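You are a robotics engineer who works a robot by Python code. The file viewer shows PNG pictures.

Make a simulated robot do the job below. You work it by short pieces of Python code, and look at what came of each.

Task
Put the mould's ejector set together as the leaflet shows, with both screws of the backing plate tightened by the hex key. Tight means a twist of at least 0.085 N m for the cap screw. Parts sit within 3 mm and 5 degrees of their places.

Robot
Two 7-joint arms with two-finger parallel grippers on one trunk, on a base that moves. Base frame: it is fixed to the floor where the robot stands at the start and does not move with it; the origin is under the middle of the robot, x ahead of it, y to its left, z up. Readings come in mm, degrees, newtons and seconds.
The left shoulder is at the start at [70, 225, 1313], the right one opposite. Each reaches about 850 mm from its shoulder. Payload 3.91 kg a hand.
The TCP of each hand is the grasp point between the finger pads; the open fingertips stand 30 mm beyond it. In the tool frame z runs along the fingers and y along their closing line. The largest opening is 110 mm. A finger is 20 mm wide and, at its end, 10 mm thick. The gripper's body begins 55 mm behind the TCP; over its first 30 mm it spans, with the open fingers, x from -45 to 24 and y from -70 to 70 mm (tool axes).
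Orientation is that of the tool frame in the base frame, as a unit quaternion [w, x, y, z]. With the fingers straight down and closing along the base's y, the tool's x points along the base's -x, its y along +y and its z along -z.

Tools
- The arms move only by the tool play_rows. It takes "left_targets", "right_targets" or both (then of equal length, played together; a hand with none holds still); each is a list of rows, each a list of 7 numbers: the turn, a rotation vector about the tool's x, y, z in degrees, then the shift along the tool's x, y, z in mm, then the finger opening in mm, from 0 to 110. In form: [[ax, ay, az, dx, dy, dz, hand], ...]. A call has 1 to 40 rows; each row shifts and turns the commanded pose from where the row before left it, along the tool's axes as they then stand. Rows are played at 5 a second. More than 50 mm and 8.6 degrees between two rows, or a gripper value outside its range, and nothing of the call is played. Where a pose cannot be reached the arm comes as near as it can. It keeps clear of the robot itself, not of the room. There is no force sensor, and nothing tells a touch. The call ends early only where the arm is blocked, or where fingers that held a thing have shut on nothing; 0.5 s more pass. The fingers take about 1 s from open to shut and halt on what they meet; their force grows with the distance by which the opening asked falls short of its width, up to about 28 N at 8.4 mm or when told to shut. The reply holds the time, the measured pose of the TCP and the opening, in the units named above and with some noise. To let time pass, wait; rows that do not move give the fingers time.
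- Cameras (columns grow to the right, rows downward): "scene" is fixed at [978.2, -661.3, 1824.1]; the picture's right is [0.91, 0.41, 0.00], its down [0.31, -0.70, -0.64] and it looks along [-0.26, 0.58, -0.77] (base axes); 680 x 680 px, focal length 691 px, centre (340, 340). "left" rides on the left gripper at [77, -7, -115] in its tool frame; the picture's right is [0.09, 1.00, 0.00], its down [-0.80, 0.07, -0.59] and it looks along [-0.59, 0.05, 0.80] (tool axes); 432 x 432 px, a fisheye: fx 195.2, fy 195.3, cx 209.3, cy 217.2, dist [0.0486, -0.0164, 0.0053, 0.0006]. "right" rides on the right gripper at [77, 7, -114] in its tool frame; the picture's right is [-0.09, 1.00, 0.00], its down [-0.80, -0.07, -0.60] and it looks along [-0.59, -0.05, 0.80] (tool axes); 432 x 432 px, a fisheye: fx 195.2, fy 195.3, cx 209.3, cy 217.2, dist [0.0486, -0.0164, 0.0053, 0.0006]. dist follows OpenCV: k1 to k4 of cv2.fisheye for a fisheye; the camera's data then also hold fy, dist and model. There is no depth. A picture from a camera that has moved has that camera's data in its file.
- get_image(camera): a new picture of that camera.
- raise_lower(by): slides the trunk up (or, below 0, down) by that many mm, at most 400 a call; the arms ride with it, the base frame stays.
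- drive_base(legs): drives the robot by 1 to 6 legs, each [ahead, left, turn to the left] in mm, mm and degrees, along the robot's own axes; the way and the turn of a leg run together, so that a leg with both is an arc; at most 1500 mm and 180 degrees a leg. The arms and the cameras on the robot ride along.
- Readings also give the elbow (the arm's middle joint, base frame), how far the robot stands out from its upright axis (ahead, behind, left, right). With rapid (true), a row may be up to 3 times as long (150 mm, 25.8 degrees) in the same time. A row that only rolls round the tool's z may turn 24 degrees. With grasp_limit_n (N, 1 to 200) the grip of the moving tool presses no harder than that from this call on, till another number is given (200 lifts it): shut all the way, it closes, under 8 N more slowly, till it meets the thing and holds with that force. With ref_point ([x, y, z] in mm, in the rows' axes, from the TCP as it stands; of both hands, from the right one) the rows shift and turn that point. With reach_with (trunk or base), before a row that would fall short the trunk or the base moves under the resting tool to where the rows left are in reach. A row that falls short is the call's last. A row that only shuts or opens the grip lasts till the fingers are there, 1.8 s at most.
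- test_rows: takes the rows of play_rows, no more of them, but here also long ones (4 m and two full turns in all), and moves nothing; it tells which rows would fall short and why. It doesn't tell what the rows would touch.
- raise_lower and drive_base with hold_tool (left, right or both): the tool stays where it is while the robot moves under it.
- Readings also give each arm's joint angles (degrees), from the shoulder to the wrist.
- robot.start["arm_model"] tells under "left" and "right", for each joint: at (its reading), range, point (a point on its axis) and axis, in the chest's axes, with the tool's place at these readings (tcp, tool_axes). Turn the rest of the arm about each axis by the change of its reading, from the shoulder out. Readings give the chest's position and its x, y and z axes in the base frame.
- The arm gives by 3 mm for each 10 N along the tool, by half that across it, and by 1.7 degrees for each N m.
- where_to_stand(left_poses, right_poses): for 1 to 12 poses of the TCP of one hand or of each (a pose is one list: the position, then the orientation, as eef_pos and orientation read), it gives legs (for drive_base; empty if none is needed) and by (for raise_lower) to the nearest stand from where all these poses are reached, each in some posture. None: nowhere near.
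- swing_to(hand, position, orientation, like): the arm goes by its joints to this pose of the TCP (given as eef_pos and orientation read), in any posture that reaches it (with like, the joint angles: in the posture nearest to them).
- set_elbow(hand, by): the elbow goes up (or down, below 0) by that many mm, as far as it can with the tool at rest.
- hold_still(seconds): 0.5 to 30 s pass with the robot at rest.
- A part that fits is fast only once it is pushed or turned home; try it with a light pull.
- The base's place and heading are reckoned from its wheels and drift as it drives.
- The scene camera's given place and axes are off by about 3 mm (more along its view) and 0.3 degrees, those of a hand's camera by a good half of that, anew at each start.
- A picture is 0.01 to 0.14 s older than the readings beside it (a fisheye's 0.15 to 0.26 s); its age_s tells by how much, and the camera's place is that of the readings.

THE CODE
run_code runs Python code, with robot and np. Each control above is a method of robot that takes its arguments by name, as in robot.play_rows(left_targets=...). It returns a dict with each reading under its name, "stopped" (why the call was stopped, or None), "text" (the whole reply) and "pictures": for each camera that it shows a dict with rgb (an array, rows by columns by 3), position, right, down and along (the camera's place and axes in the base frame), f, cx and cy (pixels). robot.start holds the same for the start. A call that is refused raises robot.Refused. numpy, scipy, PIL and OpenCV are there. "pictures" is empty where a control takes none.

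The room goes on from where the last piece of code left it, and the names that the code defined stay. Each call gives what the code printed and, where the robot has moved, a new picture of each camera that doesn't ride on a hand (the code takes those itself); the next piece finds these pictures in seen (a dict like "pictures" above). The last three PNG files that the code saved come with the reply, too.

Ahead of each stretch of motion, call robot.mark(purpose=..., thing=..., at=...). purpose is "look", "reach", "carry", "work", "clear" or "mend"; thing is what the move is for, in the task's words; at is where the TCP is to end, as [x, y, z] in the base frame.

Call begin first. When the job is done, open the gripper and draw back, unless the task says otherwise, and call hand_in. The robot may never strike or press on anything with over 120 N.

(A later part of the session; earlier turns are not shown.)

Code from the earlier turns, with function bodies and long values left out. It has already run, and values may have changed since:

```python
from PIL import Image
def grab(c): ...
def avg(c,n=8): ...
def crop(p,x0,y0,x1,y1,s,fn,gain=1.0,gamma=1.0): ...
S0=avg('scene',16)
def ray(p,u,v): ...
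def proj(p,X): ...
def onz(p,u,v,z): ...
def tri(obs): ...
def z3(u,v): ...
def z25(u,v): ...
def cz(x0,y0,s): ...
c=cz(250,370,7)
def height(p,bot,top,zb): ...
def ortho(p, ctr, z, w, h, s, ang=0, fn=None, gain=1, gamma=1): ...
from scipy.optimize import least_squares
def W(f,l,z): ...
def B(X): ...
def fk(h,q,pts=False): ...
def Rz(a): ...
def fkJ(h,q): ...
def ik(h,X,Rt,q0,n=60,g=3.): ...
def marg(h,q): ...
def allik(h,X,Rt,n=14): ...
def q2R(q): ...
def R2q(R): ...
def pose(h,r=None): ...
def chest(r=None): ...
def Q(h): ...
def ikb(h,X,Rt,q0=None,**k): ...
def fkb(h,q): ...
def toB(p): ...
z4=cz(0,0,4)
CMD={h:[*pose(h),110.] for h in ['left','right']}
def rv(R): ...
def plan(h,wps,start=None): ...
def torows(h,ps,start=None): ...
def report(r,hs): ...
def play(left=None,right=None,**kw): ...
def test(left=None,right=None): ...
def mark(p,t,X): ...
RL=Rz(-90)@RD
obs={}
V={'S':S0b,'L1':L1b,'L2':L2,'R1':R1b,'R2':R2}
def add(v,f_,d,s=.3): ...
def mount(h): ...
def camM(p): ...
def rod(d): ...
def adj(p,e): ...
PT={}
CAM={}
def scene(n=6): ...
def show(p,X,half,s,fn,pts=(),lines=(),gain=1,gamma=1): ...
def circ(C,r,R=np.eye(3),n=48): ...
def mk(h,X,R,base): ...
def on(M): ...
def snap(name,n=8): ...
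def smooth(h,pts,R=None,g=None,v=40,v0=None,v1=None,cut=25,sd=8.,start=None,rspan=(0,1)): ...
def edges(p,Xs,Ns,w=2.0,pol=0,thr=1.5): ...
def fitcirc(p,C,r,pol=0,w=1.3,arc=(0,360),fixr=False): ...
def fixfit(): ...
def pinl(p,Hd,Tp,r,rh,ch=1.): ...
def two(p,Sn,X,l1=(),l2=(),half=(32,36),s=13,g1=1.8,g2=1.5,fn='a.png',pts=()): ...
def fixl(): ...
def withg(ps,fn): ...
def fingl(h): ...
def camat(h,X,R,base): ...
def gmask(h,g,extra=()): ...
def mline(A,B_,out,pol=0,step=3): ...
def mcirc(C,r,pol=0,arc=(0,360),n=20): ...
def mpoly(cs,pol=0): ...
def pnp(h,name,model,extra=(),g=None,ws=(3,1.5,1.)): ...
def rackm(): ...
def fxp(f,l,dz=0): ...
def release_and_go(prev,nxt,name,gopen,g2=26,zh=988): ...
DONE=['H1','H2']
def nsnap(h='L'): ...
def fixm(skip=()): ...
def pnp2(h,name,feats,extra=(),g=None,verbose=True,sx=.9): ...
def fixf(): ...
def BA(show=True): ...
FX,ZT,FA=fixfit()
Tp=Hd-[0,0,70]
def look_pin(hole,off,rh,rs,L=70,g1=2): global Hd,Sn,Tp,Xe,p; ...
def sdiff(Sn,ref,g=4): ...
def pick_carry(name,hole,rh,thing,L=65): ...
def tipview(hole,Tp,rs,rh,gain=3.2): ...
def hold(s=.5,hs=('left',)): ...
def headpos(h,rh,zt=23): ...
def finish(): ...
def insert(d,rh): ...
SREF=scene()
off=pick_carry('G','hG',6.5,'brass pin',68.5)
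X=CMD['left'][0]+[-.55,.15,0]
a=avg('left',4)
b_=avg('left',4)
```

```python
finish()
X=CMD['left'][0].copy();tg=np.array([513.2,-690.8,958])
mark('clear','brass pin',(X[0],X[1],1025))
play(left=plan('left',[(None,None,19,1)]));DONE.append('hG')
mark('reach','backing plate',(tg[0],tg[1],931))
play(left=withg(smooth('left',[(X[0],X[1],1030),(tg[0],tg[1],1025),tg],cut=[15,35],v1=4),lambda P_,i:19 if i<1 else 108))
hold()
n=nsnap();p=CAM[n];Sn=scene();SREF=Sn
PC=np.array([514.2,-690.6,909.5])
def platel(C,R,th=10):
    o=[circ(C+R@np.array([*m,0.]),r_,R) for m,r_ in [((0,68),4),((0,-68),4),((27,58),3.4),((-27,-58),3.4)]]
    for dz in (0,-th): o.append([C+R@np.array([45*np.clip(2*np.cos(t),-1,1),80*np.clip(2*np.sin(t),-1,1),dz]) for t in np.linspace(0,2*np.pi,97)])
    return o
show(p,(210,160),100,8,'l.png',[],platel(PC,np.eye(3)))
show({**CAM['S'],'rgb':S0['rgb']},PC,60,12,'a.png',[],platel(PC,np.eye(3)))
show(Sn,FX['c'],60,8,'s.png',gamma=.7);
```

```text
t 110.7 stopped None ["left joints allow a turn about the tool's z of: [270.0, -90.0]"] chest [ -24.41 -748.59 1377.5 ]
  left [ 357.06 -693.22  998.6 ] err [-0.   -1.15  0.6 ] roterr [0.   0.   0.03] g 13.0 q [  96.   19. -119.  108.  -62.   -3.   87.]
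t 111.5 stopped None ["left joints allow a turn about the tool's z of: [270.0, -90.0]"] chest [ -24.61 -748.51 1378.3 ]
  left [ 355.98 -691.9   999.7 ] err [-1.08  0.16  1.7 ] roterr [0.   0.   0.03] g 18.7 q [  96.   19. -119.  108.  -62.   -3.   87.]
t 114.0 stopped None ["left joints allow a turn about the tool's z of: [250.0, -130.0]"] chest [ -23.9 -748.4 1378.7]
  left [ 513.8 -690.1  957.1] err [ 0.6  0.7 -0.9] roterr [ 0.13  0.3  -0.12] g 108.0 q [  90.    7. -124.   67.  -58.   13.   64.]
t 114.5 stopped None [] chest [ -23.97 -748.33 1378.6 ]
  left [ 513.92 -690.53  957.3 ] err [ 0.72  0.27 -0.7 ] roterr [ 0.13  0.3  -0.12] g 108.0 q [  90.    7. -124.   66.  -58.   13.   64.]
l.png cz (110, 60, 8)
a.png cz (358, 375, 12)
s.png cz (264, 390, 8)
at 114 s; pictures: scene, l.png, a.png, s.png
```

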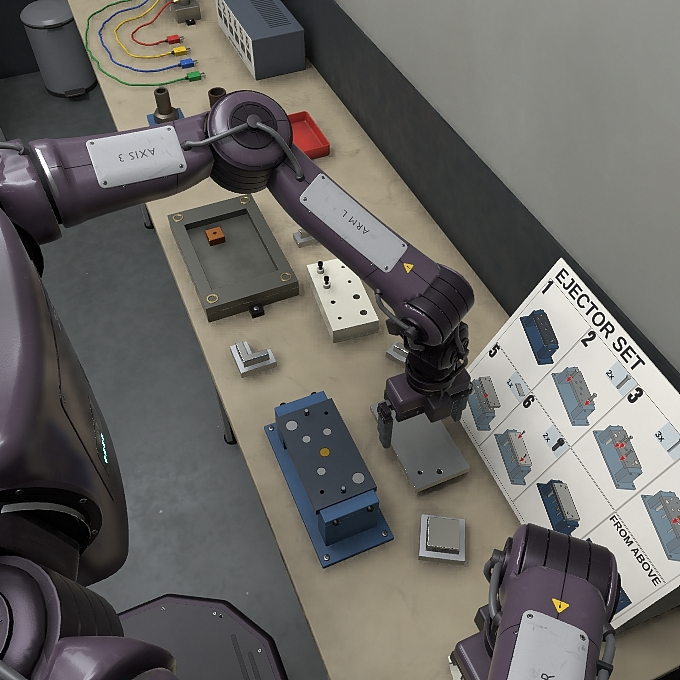

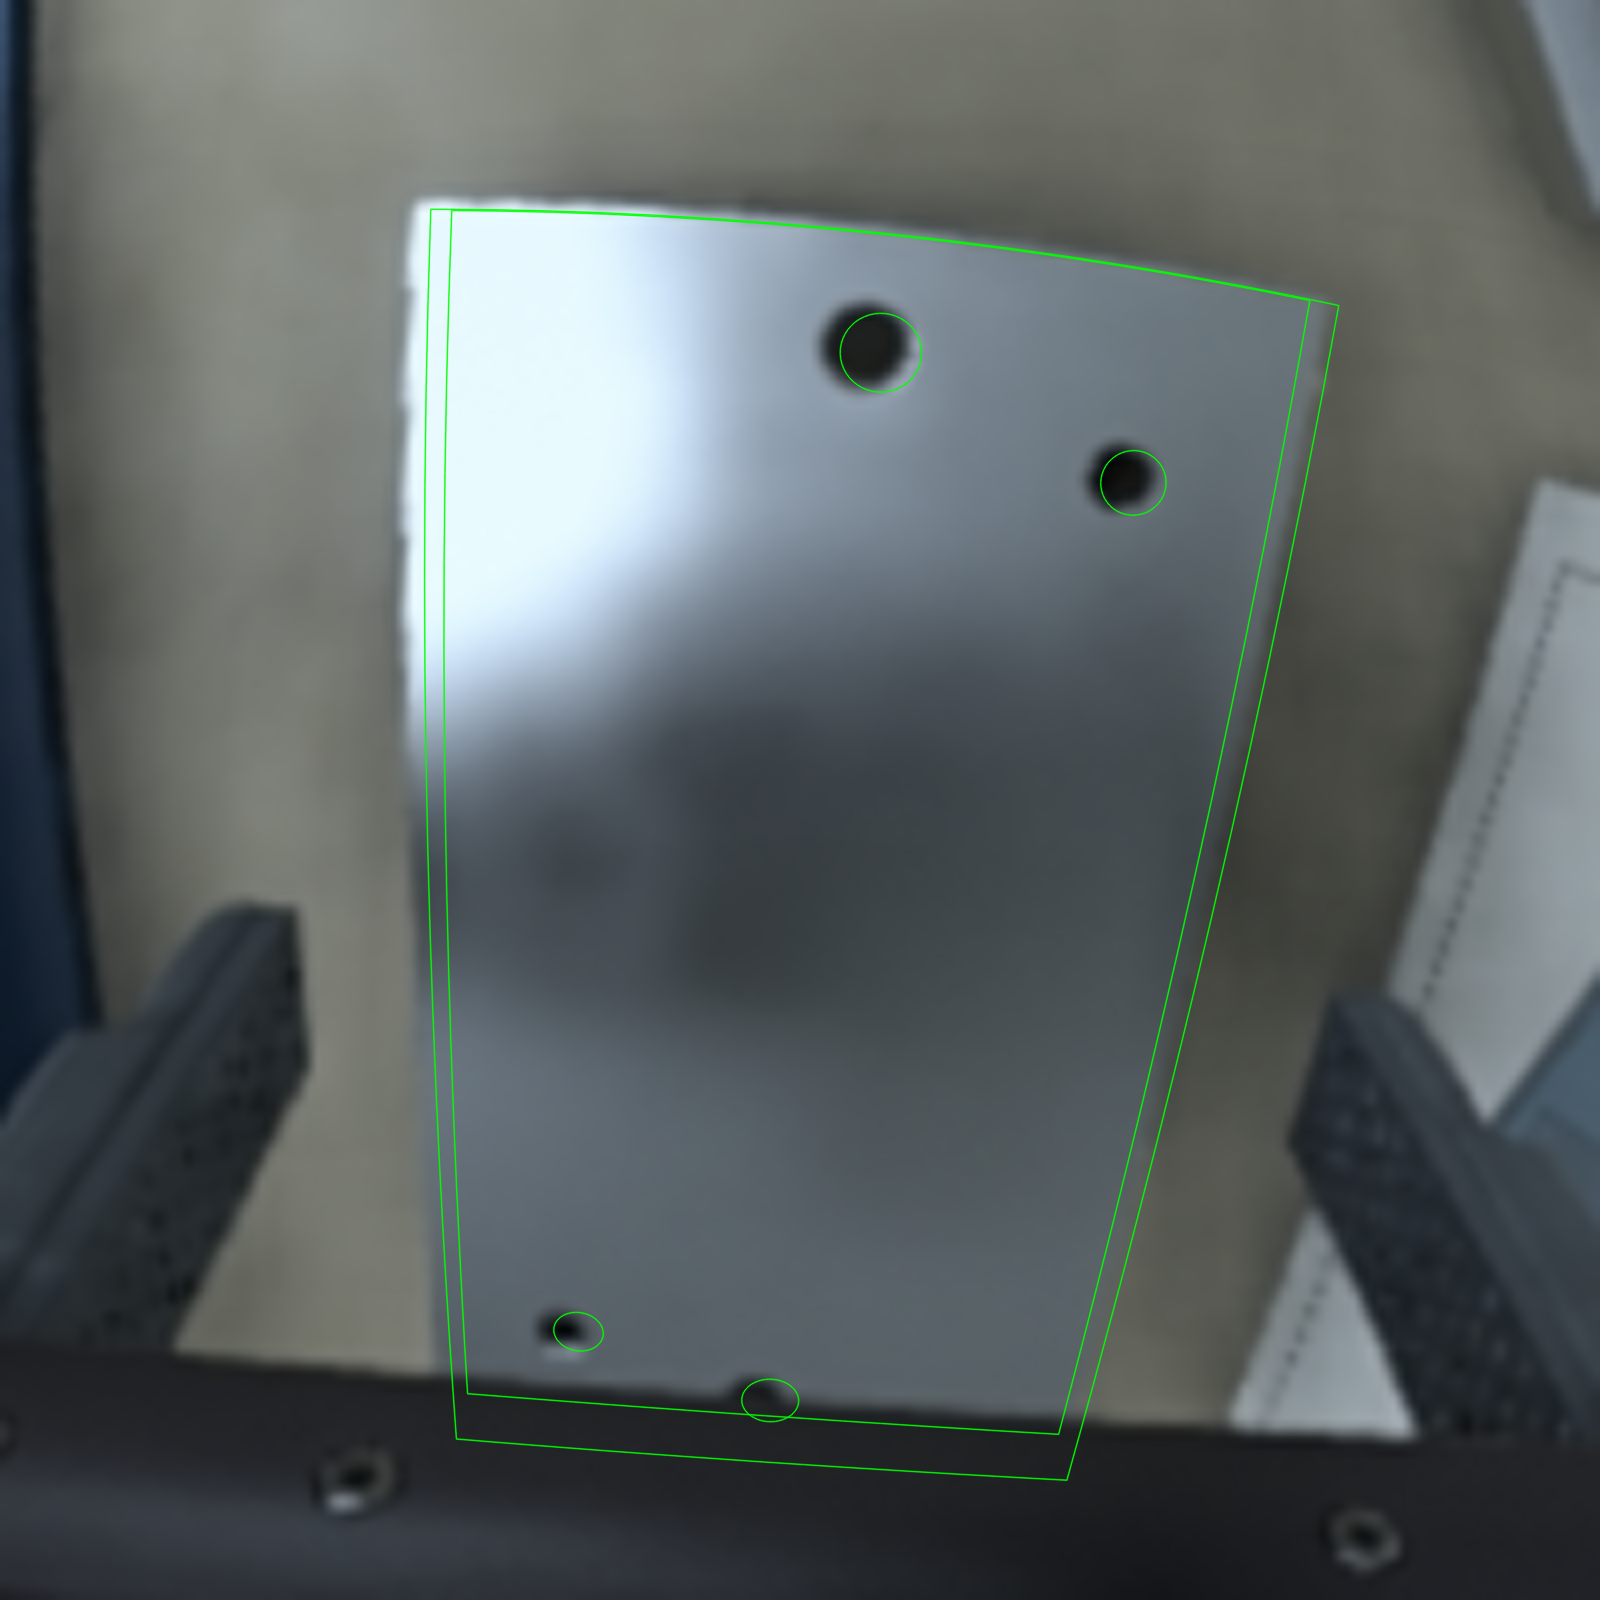

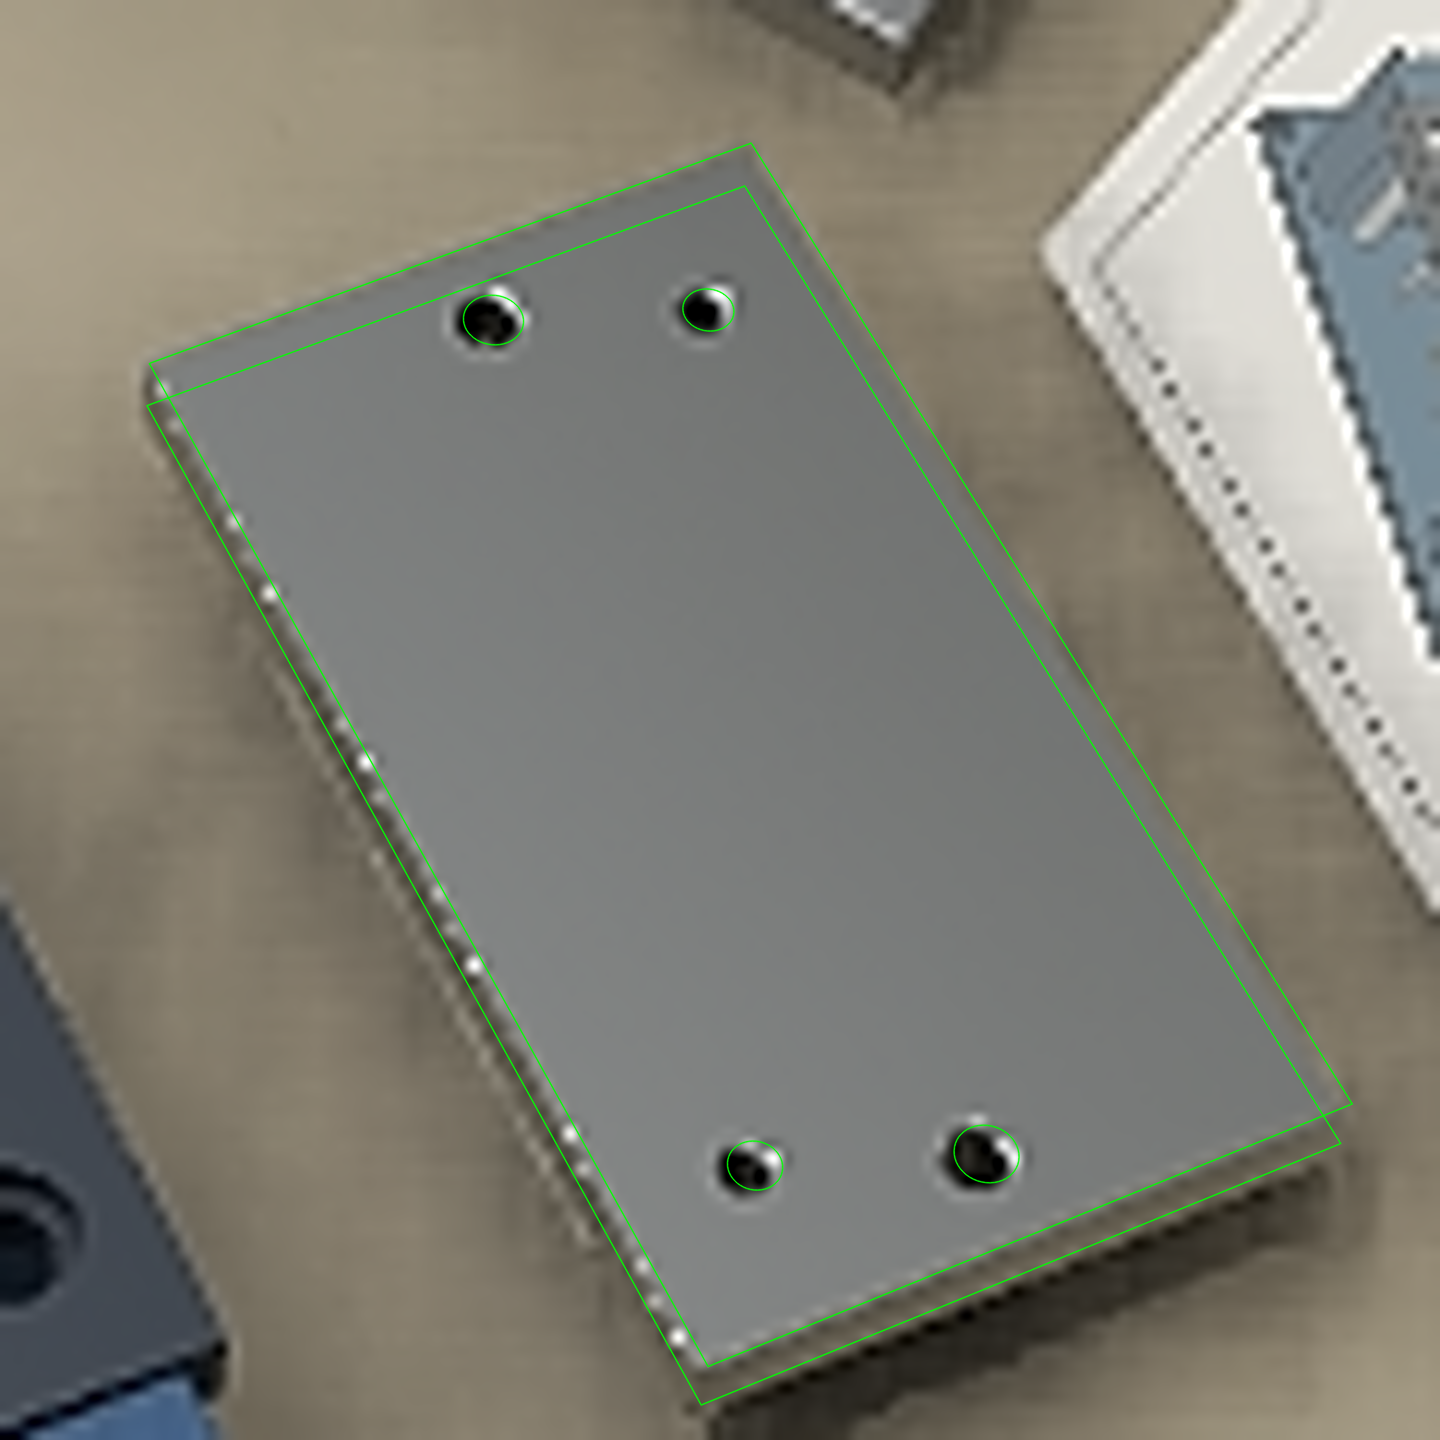

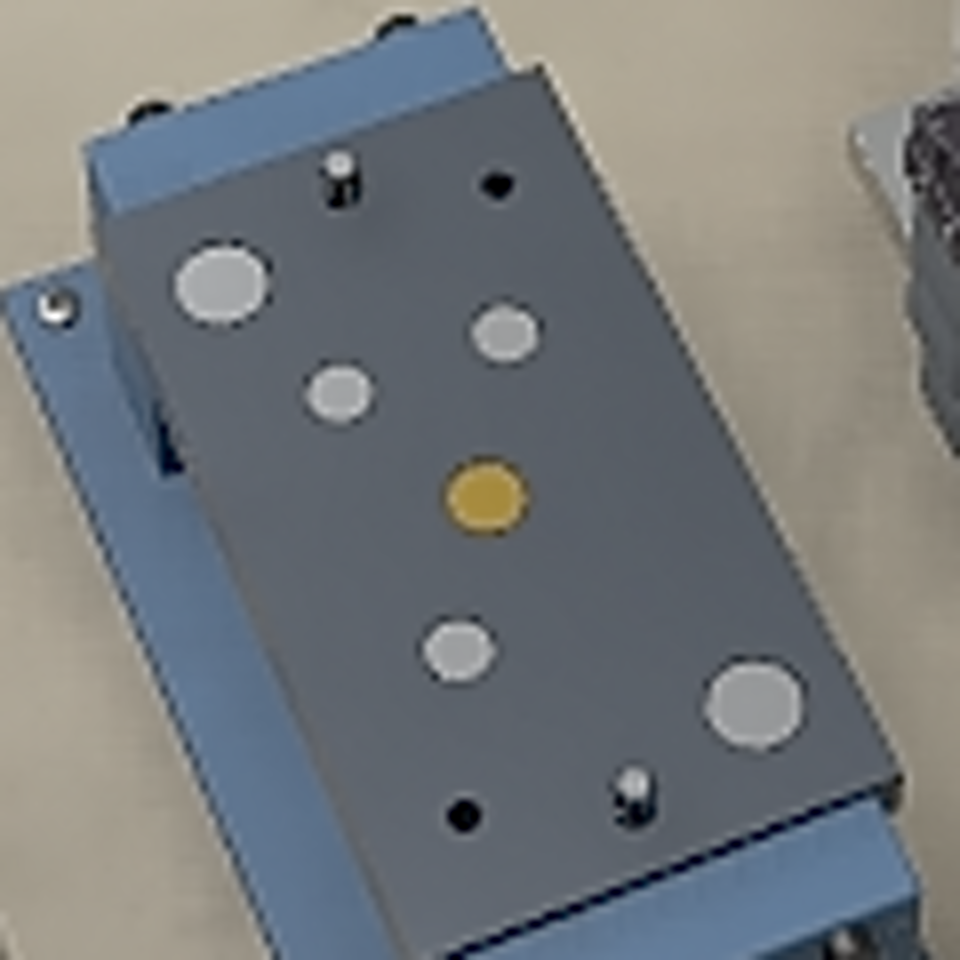

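```python
def fitplate(views,C0,R0_,free=(1,1,1,1,1,1),ws=(3,1.5,1)):
    """views: list of (p,mask,sides)"""
    x=np.zeros(6);cs=[np.array(c_,float) for c_ in [(-45,80,0),(45,80,0),(45,-80,0),(-45,-80,0)]];mp=mpoly(cs)
    T=lambda x:(C0+x[:3],rod(x[3:])@R0_)
    for w in ws:
        D=[];C,R=T(x)
        for p,m,sides in views:
            Xs,T_,O_=[np.vstack([mp[j][i] for j in sides]) for i in range(3)]
            u,n,st=edges(p,C+Xs@R.T,(T_@R.T,O_@R.T),w,0,2.);ok=st>0
            if m is not None:
                ui=np.clip(np.round(u).astype(int),0,m.shape[0]-1);ok&=m[ui[:,1],ui[:,0]]==0
            D.append((p,Xs[ok],u[ok],n[ok]))
        def res(x):
            C,R=T(x);return np.concatenate([np.sum((proj(p,C+A@R.T)-U)*N,1)/.5 for p,A,U,N in D]+[x/np.where(np.array(free)>0,3*np.array(free),.001)])
        s=least_squares(res,x,loss='soft_l1',f_scale=.6);x=s.x
    print('plate',T(x)[0],rv(T(x)[1]),[len(d[1]) for d in D],(np.median(abs(s.fun))*.75).round(2));return T(x)
C,Rp=fitplate([(p,gmask('left',108),(0,1,3))],PC,np.eye(3),(1,1,1,0,0,1))
RP=Rz(rv(Rp)[2])@RL
X=np.array([C[0]-.4,C[1],C[2]+19.5])
r=play(left=plan('left',[(X,RP,None,7),(None,None,0,1)]),grasp_limit_n=200)
hold()
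n=nsnap();p=CAM[n]
C,Rp=fitplate([(p,gmask('left',90),(0,1,3))],C,Rp,(1,1,1,0,0,1))
offP=C-CMD['left'][0];print(offP)
show(p,(210,160),110,6,'l.png',[],platel(C,Rp,12));
```

```text
plate [ 512.46 -690.1   910.68] [ 0.    0.   -0.12] [122] 0.18
t 116.8 stopped None ["left joints allow a turn about the tool's z of: [250.0, -130.0]"] chest [ -23.81 -747.91 1378.6 ]
  left [ 513.13 -689.08  931.1 ] err [1.07 1.02 0.92] roterr [ 0.04 -0.11  0.01] g 89.9 q [  86.    6. -125.   64.  -56.   11.   62.]
t 117.3 stopped None [] chest [ -23.74 -747.98 1378.6 ]
  left [ 513.2  -689.15  931.1 ] err [1.13 0.94 0.92] roterr [ 0.04 -0.11  0.01] g 89.9 q [  86.    6. -125.   64.  -56.   11.   63.]
plate [ 512.75 -690.97  910.5 ] [ 0.    0.   -0.29] [80] 0.16
[  0.68  -0.87 -19.69]
l.png cz (100, 50, 6)
at 117 s; pictures: scene, l.png
```

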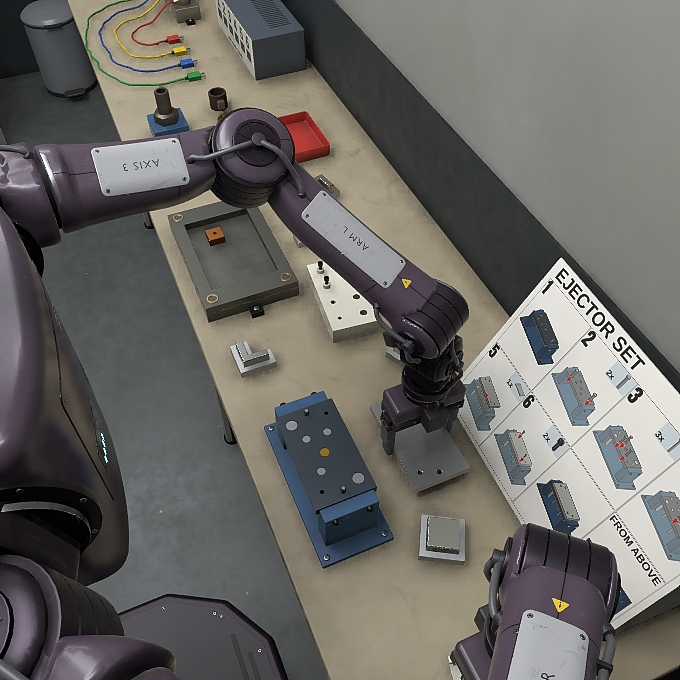

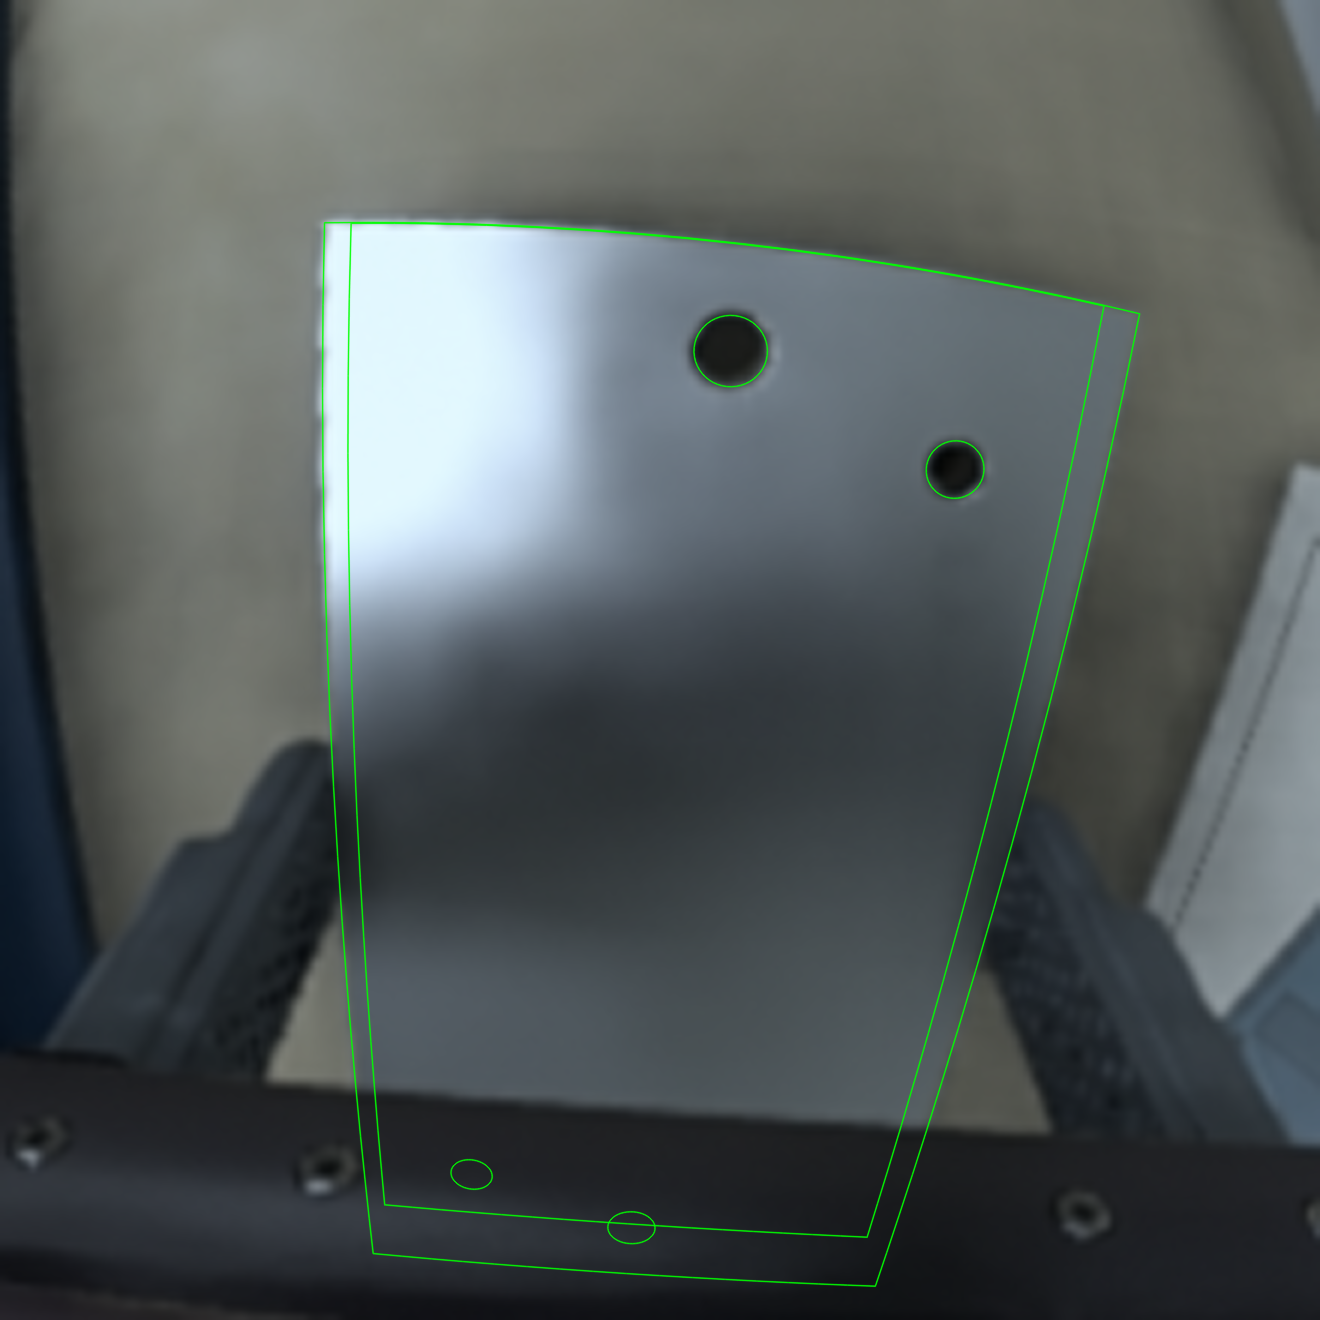

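```python
X=CMD['left'][0].copy();tg=np.r_[FX['c'][:2]-offP[:2],1016.]
mark('carry','backing plate',(*tg[:2],997))
r=play(left=smooth('left',[(X[0],X[1],1035),(tg[0],tg[1],1035),tg],v=25,cut=[25,10],v0=4,v1=3))
hold()
n=nsnap();p=CAM[n];Sn=scene()
C,Rp=fitplate([(p,gmask('left',90),(0,1,3))],tg+offP,Rp,ws=(2,1.2,1))
show(p,(215,130),(100,100),8,'l.png',[PT['d1'],PT['b1'],PT['b2']],platel(C,Rp,12)[:5],gain=1.3,gamma=.7)
show(Sn,FX['c'],(55,65),12,'s.png',[],platel(C,Rp,12)[:5]+fixl()[-1:],gamma=.7);
```

```text
t 120.4 stopped None ["left joints allow a turn about the tool's z of: [270.0, -90.0]"] chest [ -22.69 -748.09 1378.4 ]
  left [ 356.95 -688.96 1015.8 ] err [-0.29 -0.82 -0.2 ] roterr [ 0.26 -0.02  0.11] g 89.9 q [  98.   21. -118.  110.  -64.   -2.   87.]
t 120.9 stopped None [] chest [ -22.75 -748.02 1378.3 ]
  left [ 356.81 -688.96 1015.9 ] err [-0.43 -0.82 -0.1 ] roterr [0.32 0.12 0.11] g 89.9 q [  98.   21. -118.  110.  -64.   -2.   87.]
plate [ 357.89 -688.98  995.91] [ 0.47  0.04 -0.36] [79] 0.16
l.png cz (115, 30, 8)
s.png cz (269, 385, 12)
at 121 s; pictures: scene, l.png, s.png
```

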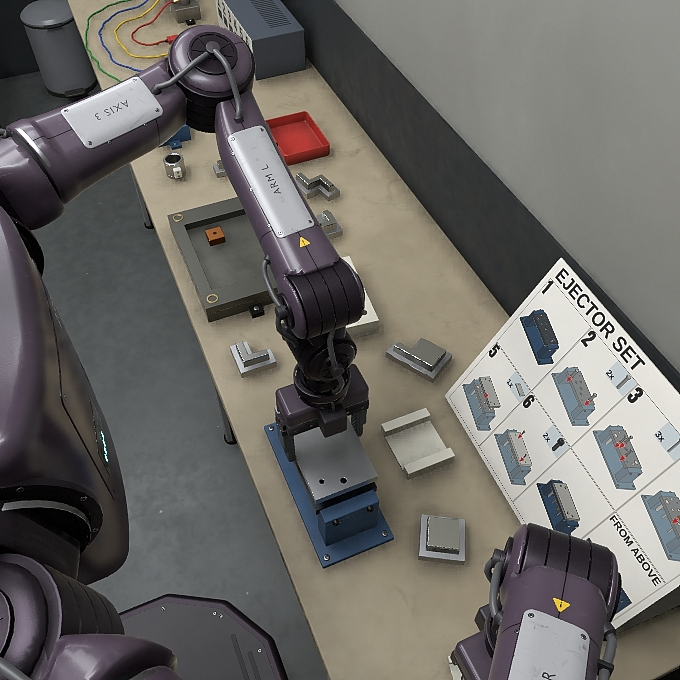

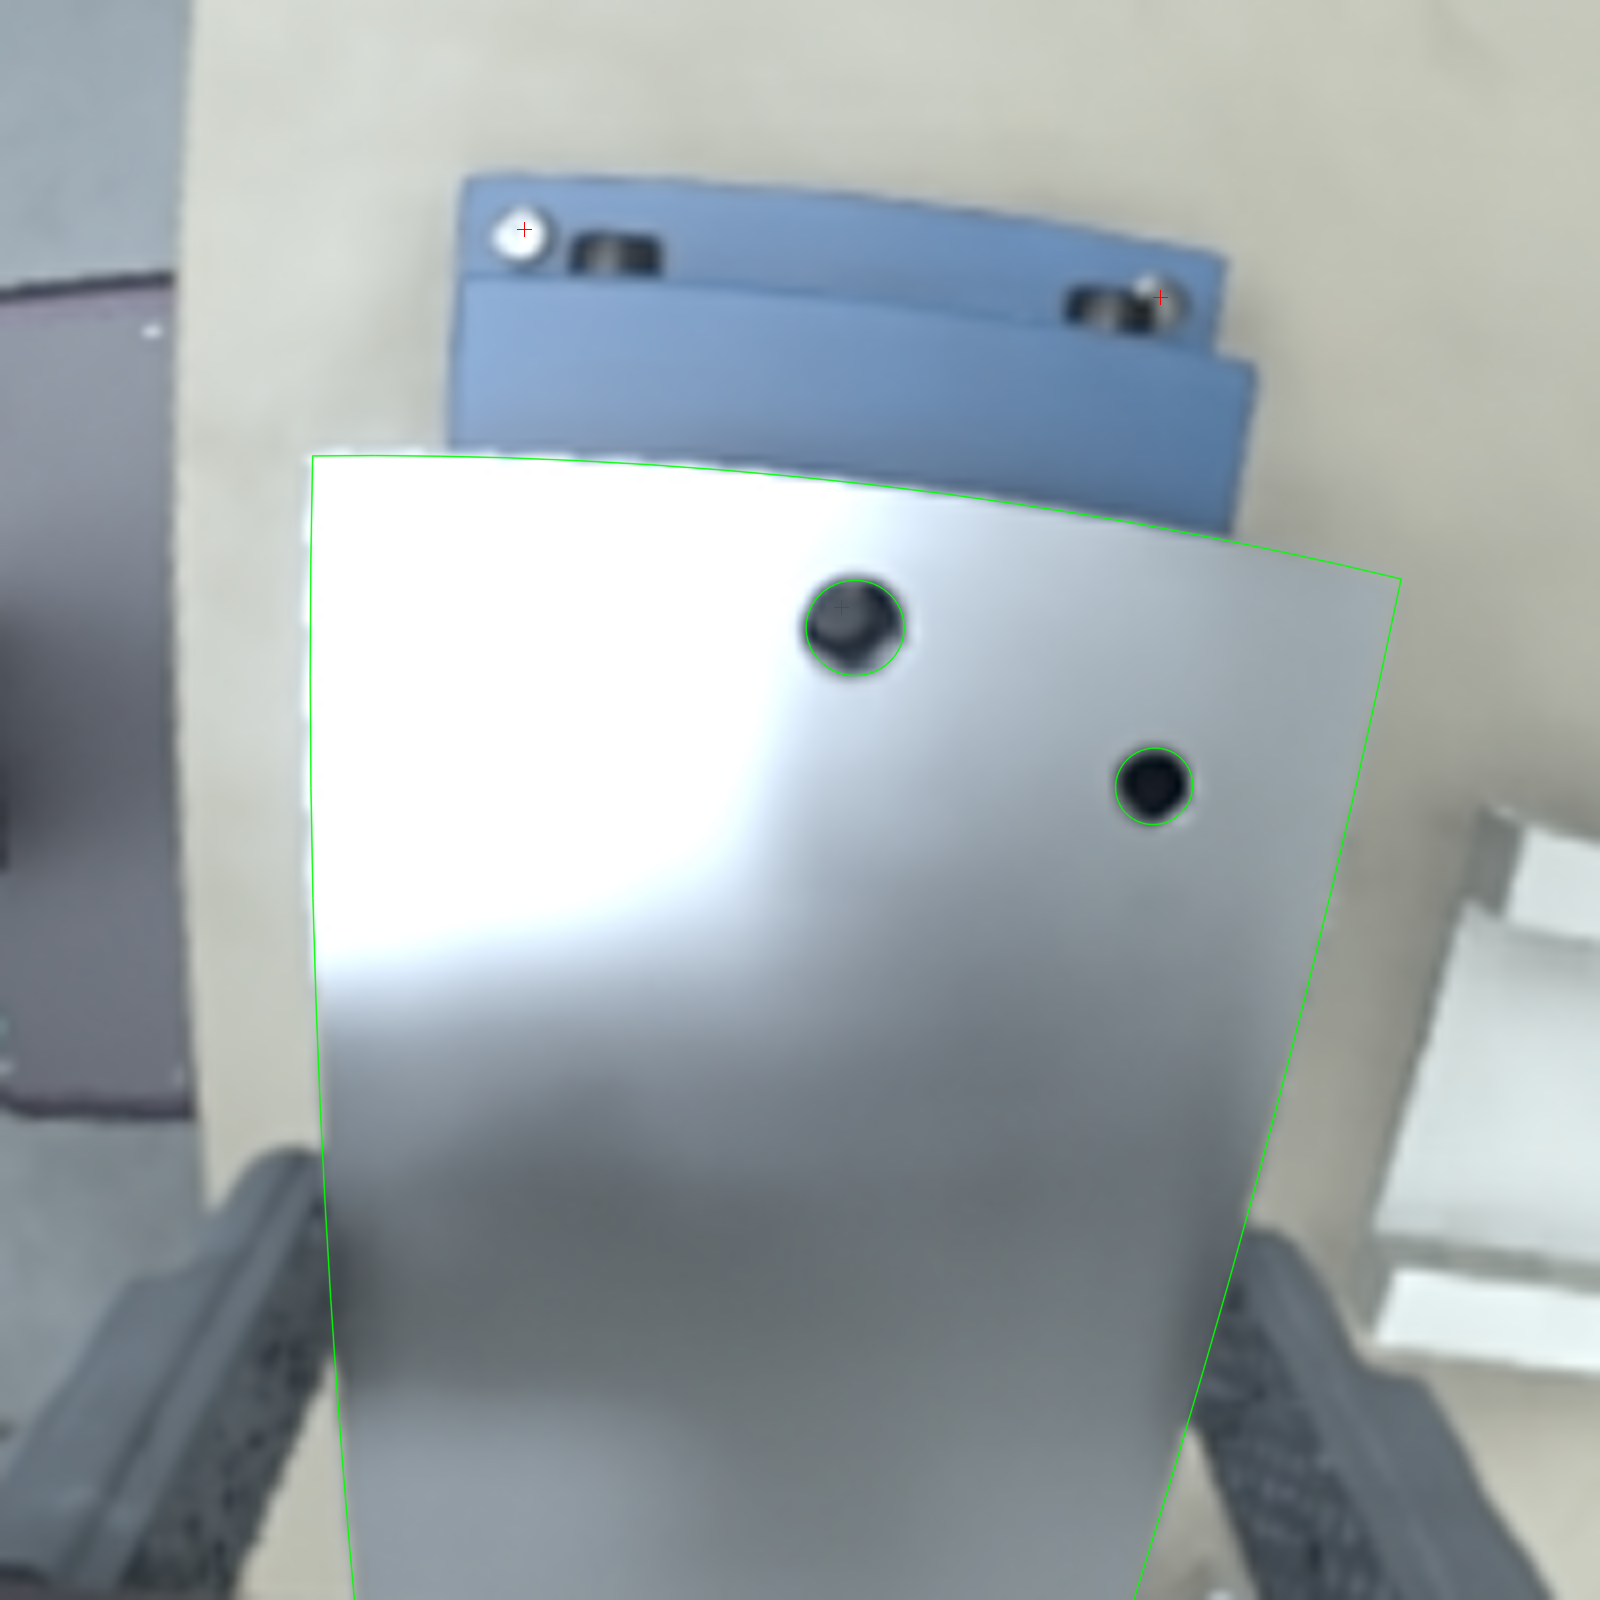

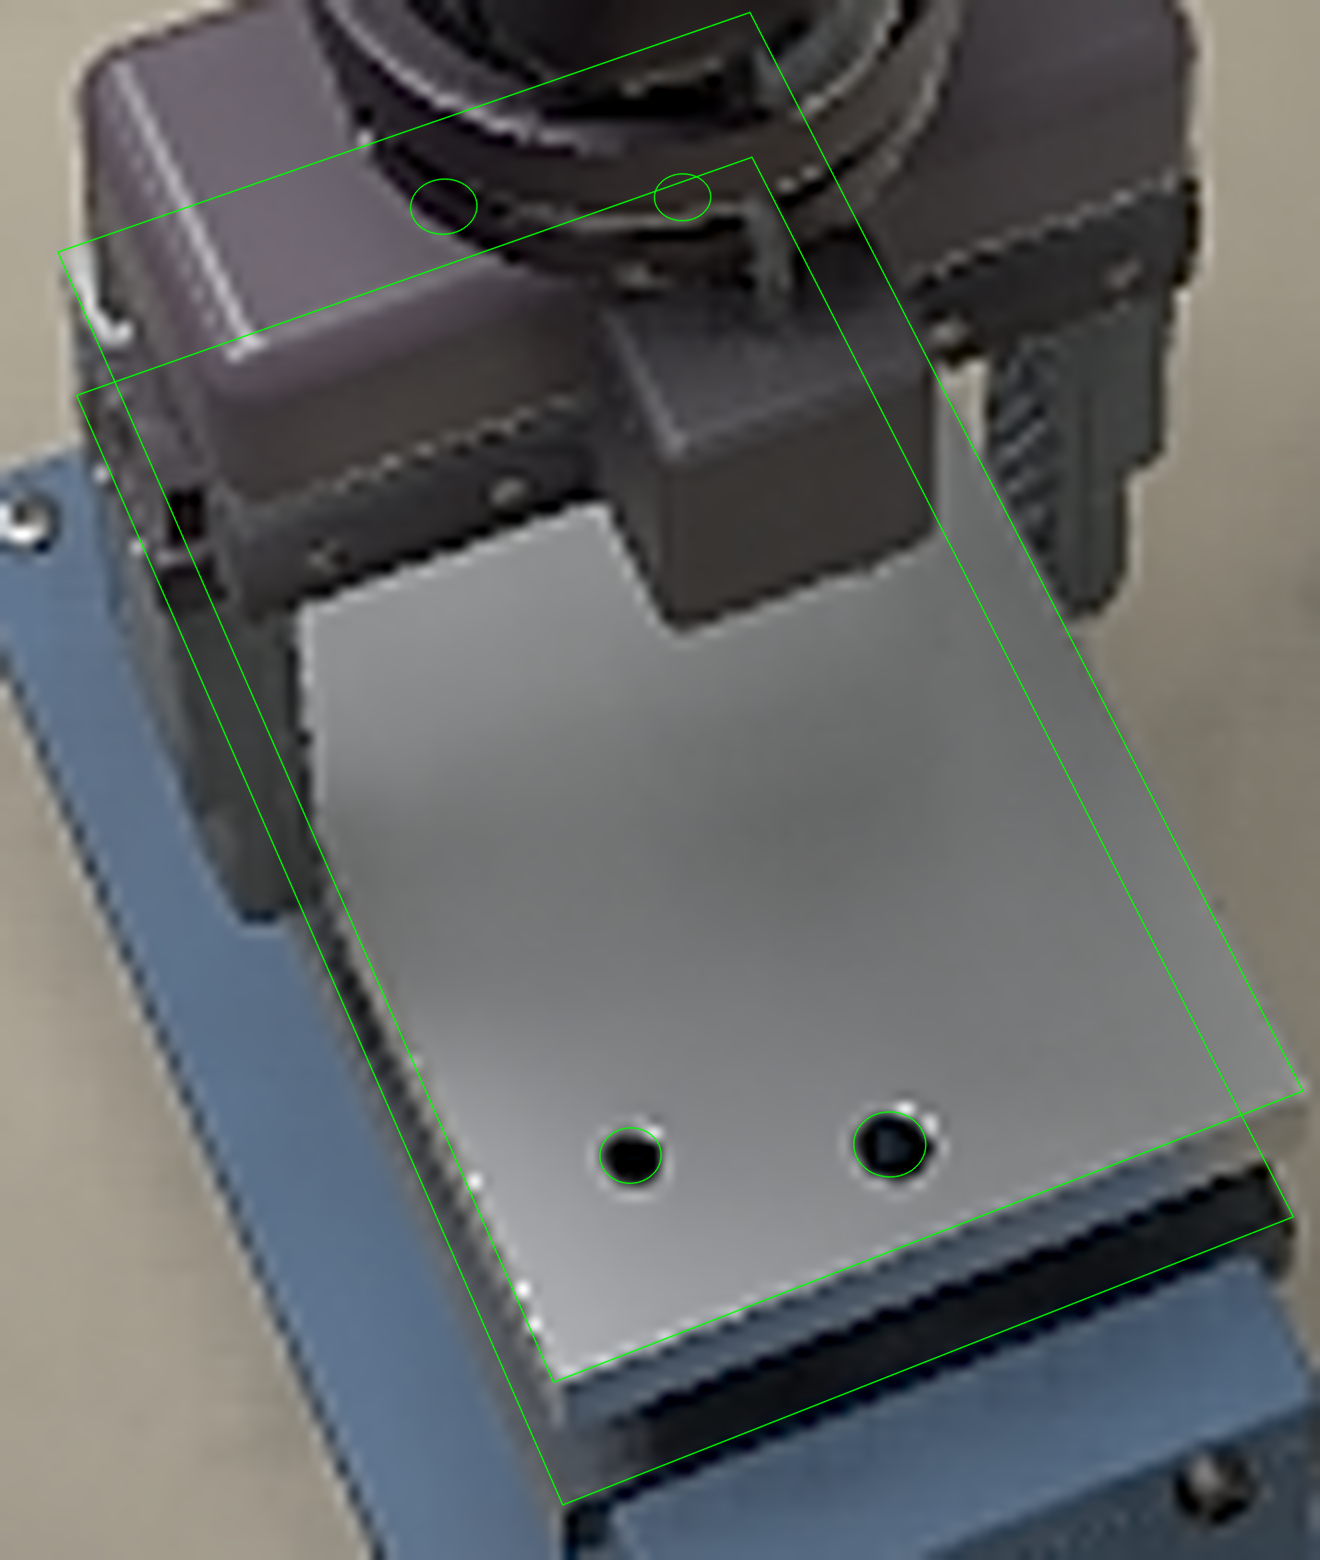

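```python
X=CMD['left'][0]+[0,-.1,0]
r=play(left=plan('left',[((X[0],X[1],1008),None,None,4),((X[0],X[1],996.3),None,None,2)]))
hold()
n=nsnap();p=CAM[n];Sn=scene()
C,Rp=fitplate([(p,gmask('left',90),(0,1,3))],CMD['left'][0]+offP,Rp,ws=(2,1.2,1))
show(p,(215,130),(100,100),5,'l.png',[PT['d1'],PT['b1'],PT['b2']],platel(C,Rp,12)[:5],gain=1.3,gamma=.7)
show(Sn,FX['c'],(55,65),10,'s.png',[],platel(FX['c']+[0,0,12],Rz(FA),12),gamma=.7);
```

```text
t 122.8 stopped None ["left joints allow a turn about the tool's z of: [270.0, -90.0]"] chest [ -23.99 -748.75 1378.4 ]
  left [ 357.67 -688.57  998.7 ] err [ 0.43 -0.33  2.4 ] roterr [0.07 0.15 0.01] g 89.9 q [  96.   20. -119.  108.  -63.   -4.   86.]
t 123.3 stopped None [] chest [ -23.85 -748.9  1378.2 ]
  left [ 357.53 -688.56  998.8 ] err [ 0.29 -0.32  2.5 ] roterr [0.07 0.15 0.01] g 89.9 q [  96.   20. -119.  108.  -63.   -4.   86.]
plate [ 357.93 -689.04  976.26] [ 0.36  0.13 -0.34] [82] 0.15
l.png cz (115, 30, 5)
s.png cz (269, 385, 10)
at 123 s; pictures: scene, l.png, s.png
```

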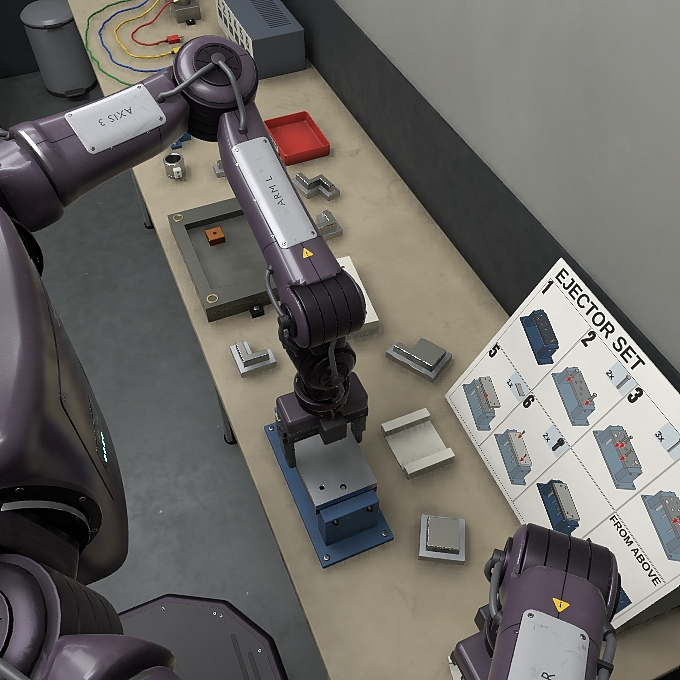

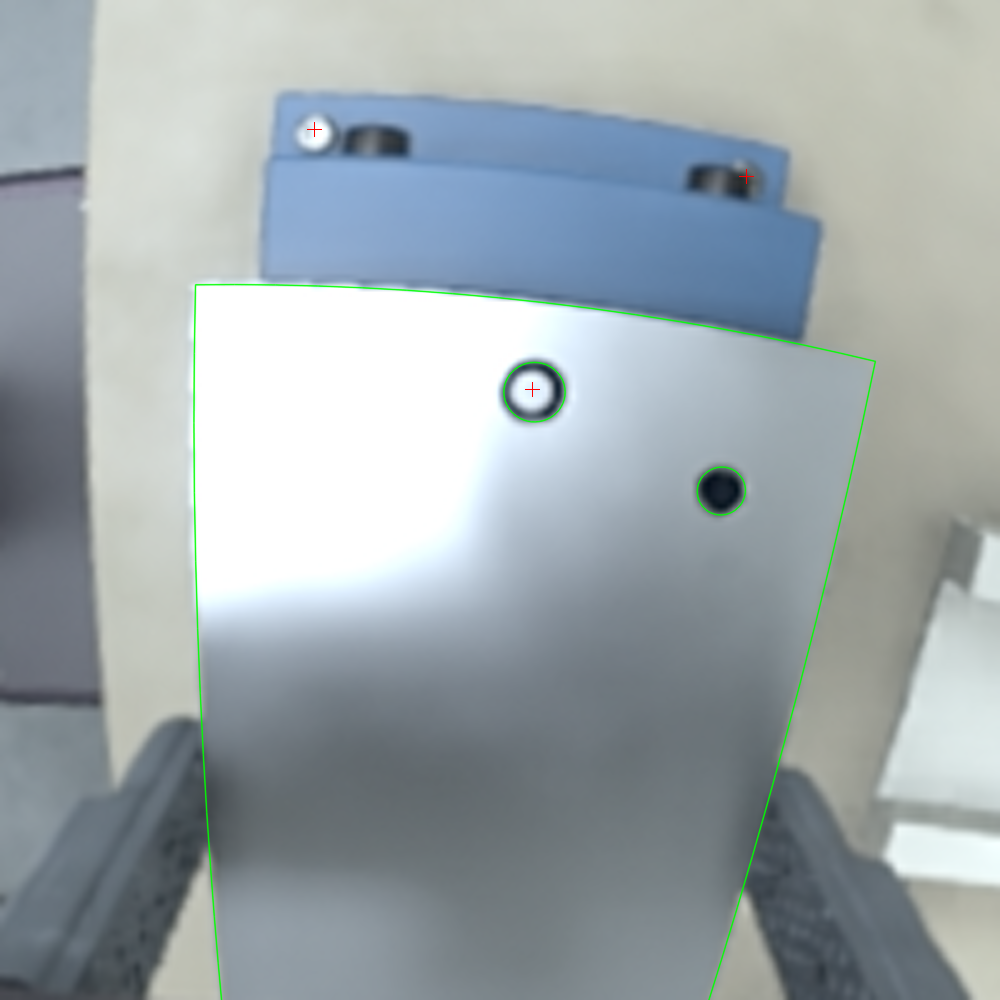

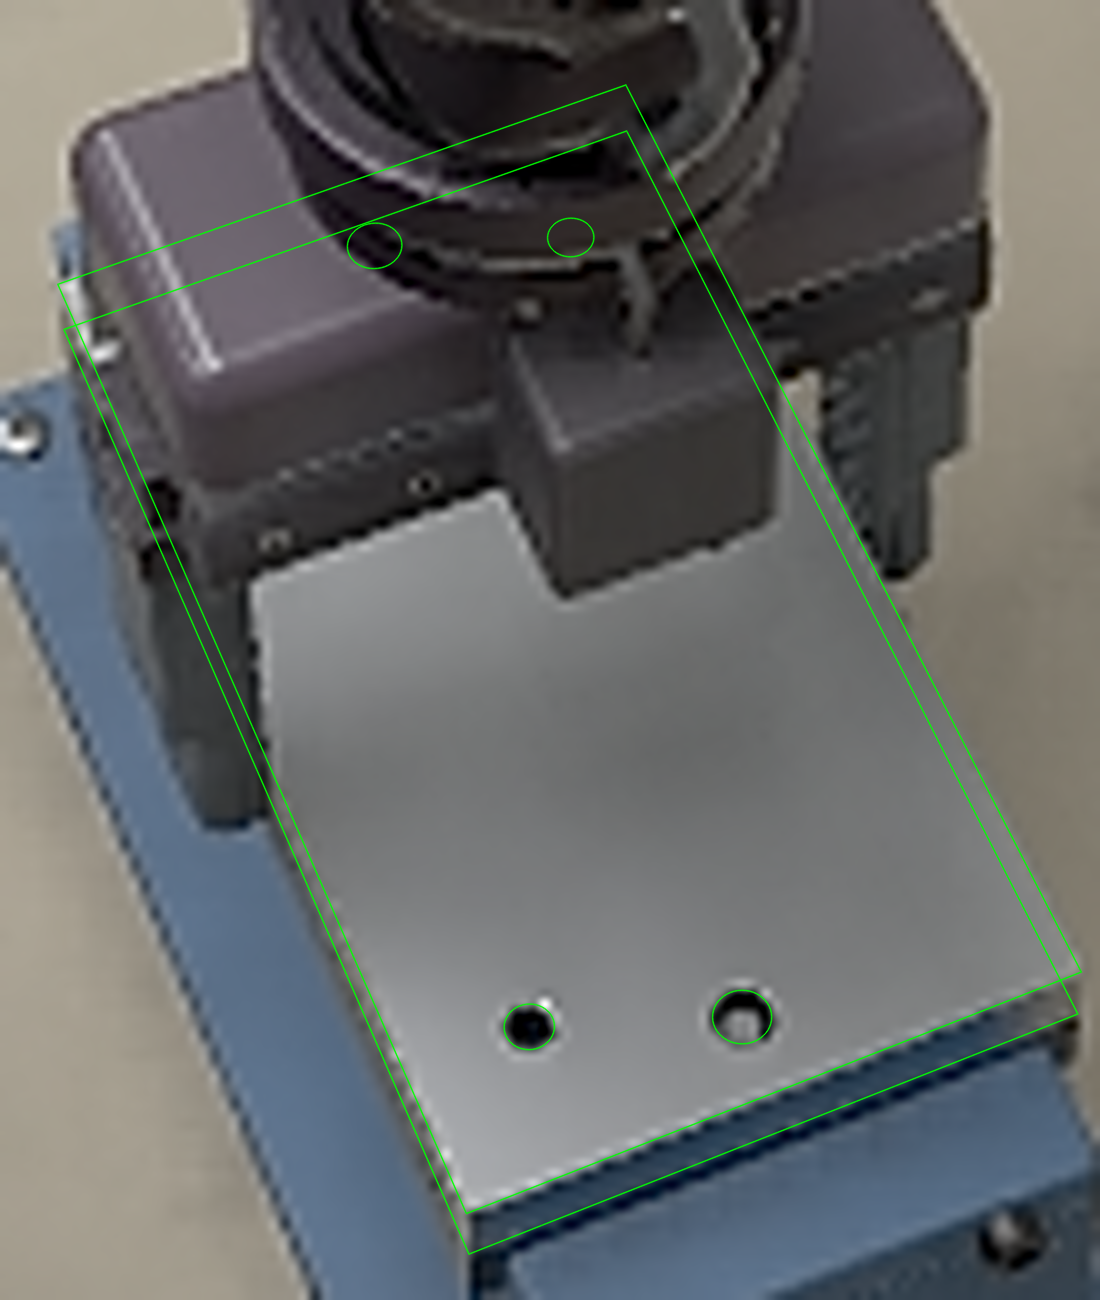

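```python
X=CMD['left'][0].copy();tg=np.r_[PT['sc2'][:2]+[-1.6,-.2],974]
mark('clear','backing plate',(X[0],X[1],1030))
play(left=plan('left',[(X+[0,0,1],None,102,2)]))
mark('reach','cap screw',(*tg[:2],960))
play(left=withg(smooth('left',[(X[0],X[1],1040),(tg[0],tg[1],1020),tg],cut=[18,22],v1=4),lambda P_,i:102 if i<3 else 24))
hold()
n=nsnap();SREF=scene()
p,Xe,Re=pnp('left',n,rackm());print(Xe,PT['sc2'])
show(p,(215,165),50,14,'l.png',[],[circ(PT[k_]-[0,0,dz],5) for k_ in ('sc1','sc2') for dz in (0,6)],gamma=.55)
show(SREF,FX['c'],(55,65),10,'s.png',[],platel(FX['c']+[0,0,12],Rz(FA),12)[:4],gamma=.7);
```

```text
t 124.3 stopped None ["left joints allow a turn about the tool's z of: [270.0, -90.0]"] chest [ -25.3  -747.92 1379.6 ]
  left [ 356.57 -689.59  995.5 ] err [-0.67 -1.34 -1.8 ] roterr [0.07 0.15 0.01] g 101.9 q [  95.   20. -119.  108.  -63.   -4.   86.]
t 128.2 stopped None ["left joints allow a turn about the tool's z of: [200.0, -160.0]"] chest [ -24.83 -746.8  1378.8 ]
  left [ 504.36 -345.29  973.3 ] err [-0.37 -1.44 -0.7 ] roterr [-0.12  0.32 -0.1 ] g 24.1 q [  92.   50. -123.   70.  -60.   12.   23.]
t 128.7 stopped None [] chest [ -24.9  -746.73 1378.8 ]
  left [ 504.37 -345.15  973.3 ] err [-0.36 -1.3  -0.7 ] roterr [-0.12  0.32 -0.1 ] g 24.1 q [  92.   50. -123.   70.  -60.   12.   23.]
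pnp L34 [-0.94 -0.18 -0.21 -0.    0.01 -0.11] 84 rms 0.15
[ 503.79 -344.03  973.79] [ 506.33 -343.65  935.4 ]
l.png cz (165, 115, 14)
s.png cz (269, 385, 10)
at 129 s; pictures: scene, l.png, s.png
```

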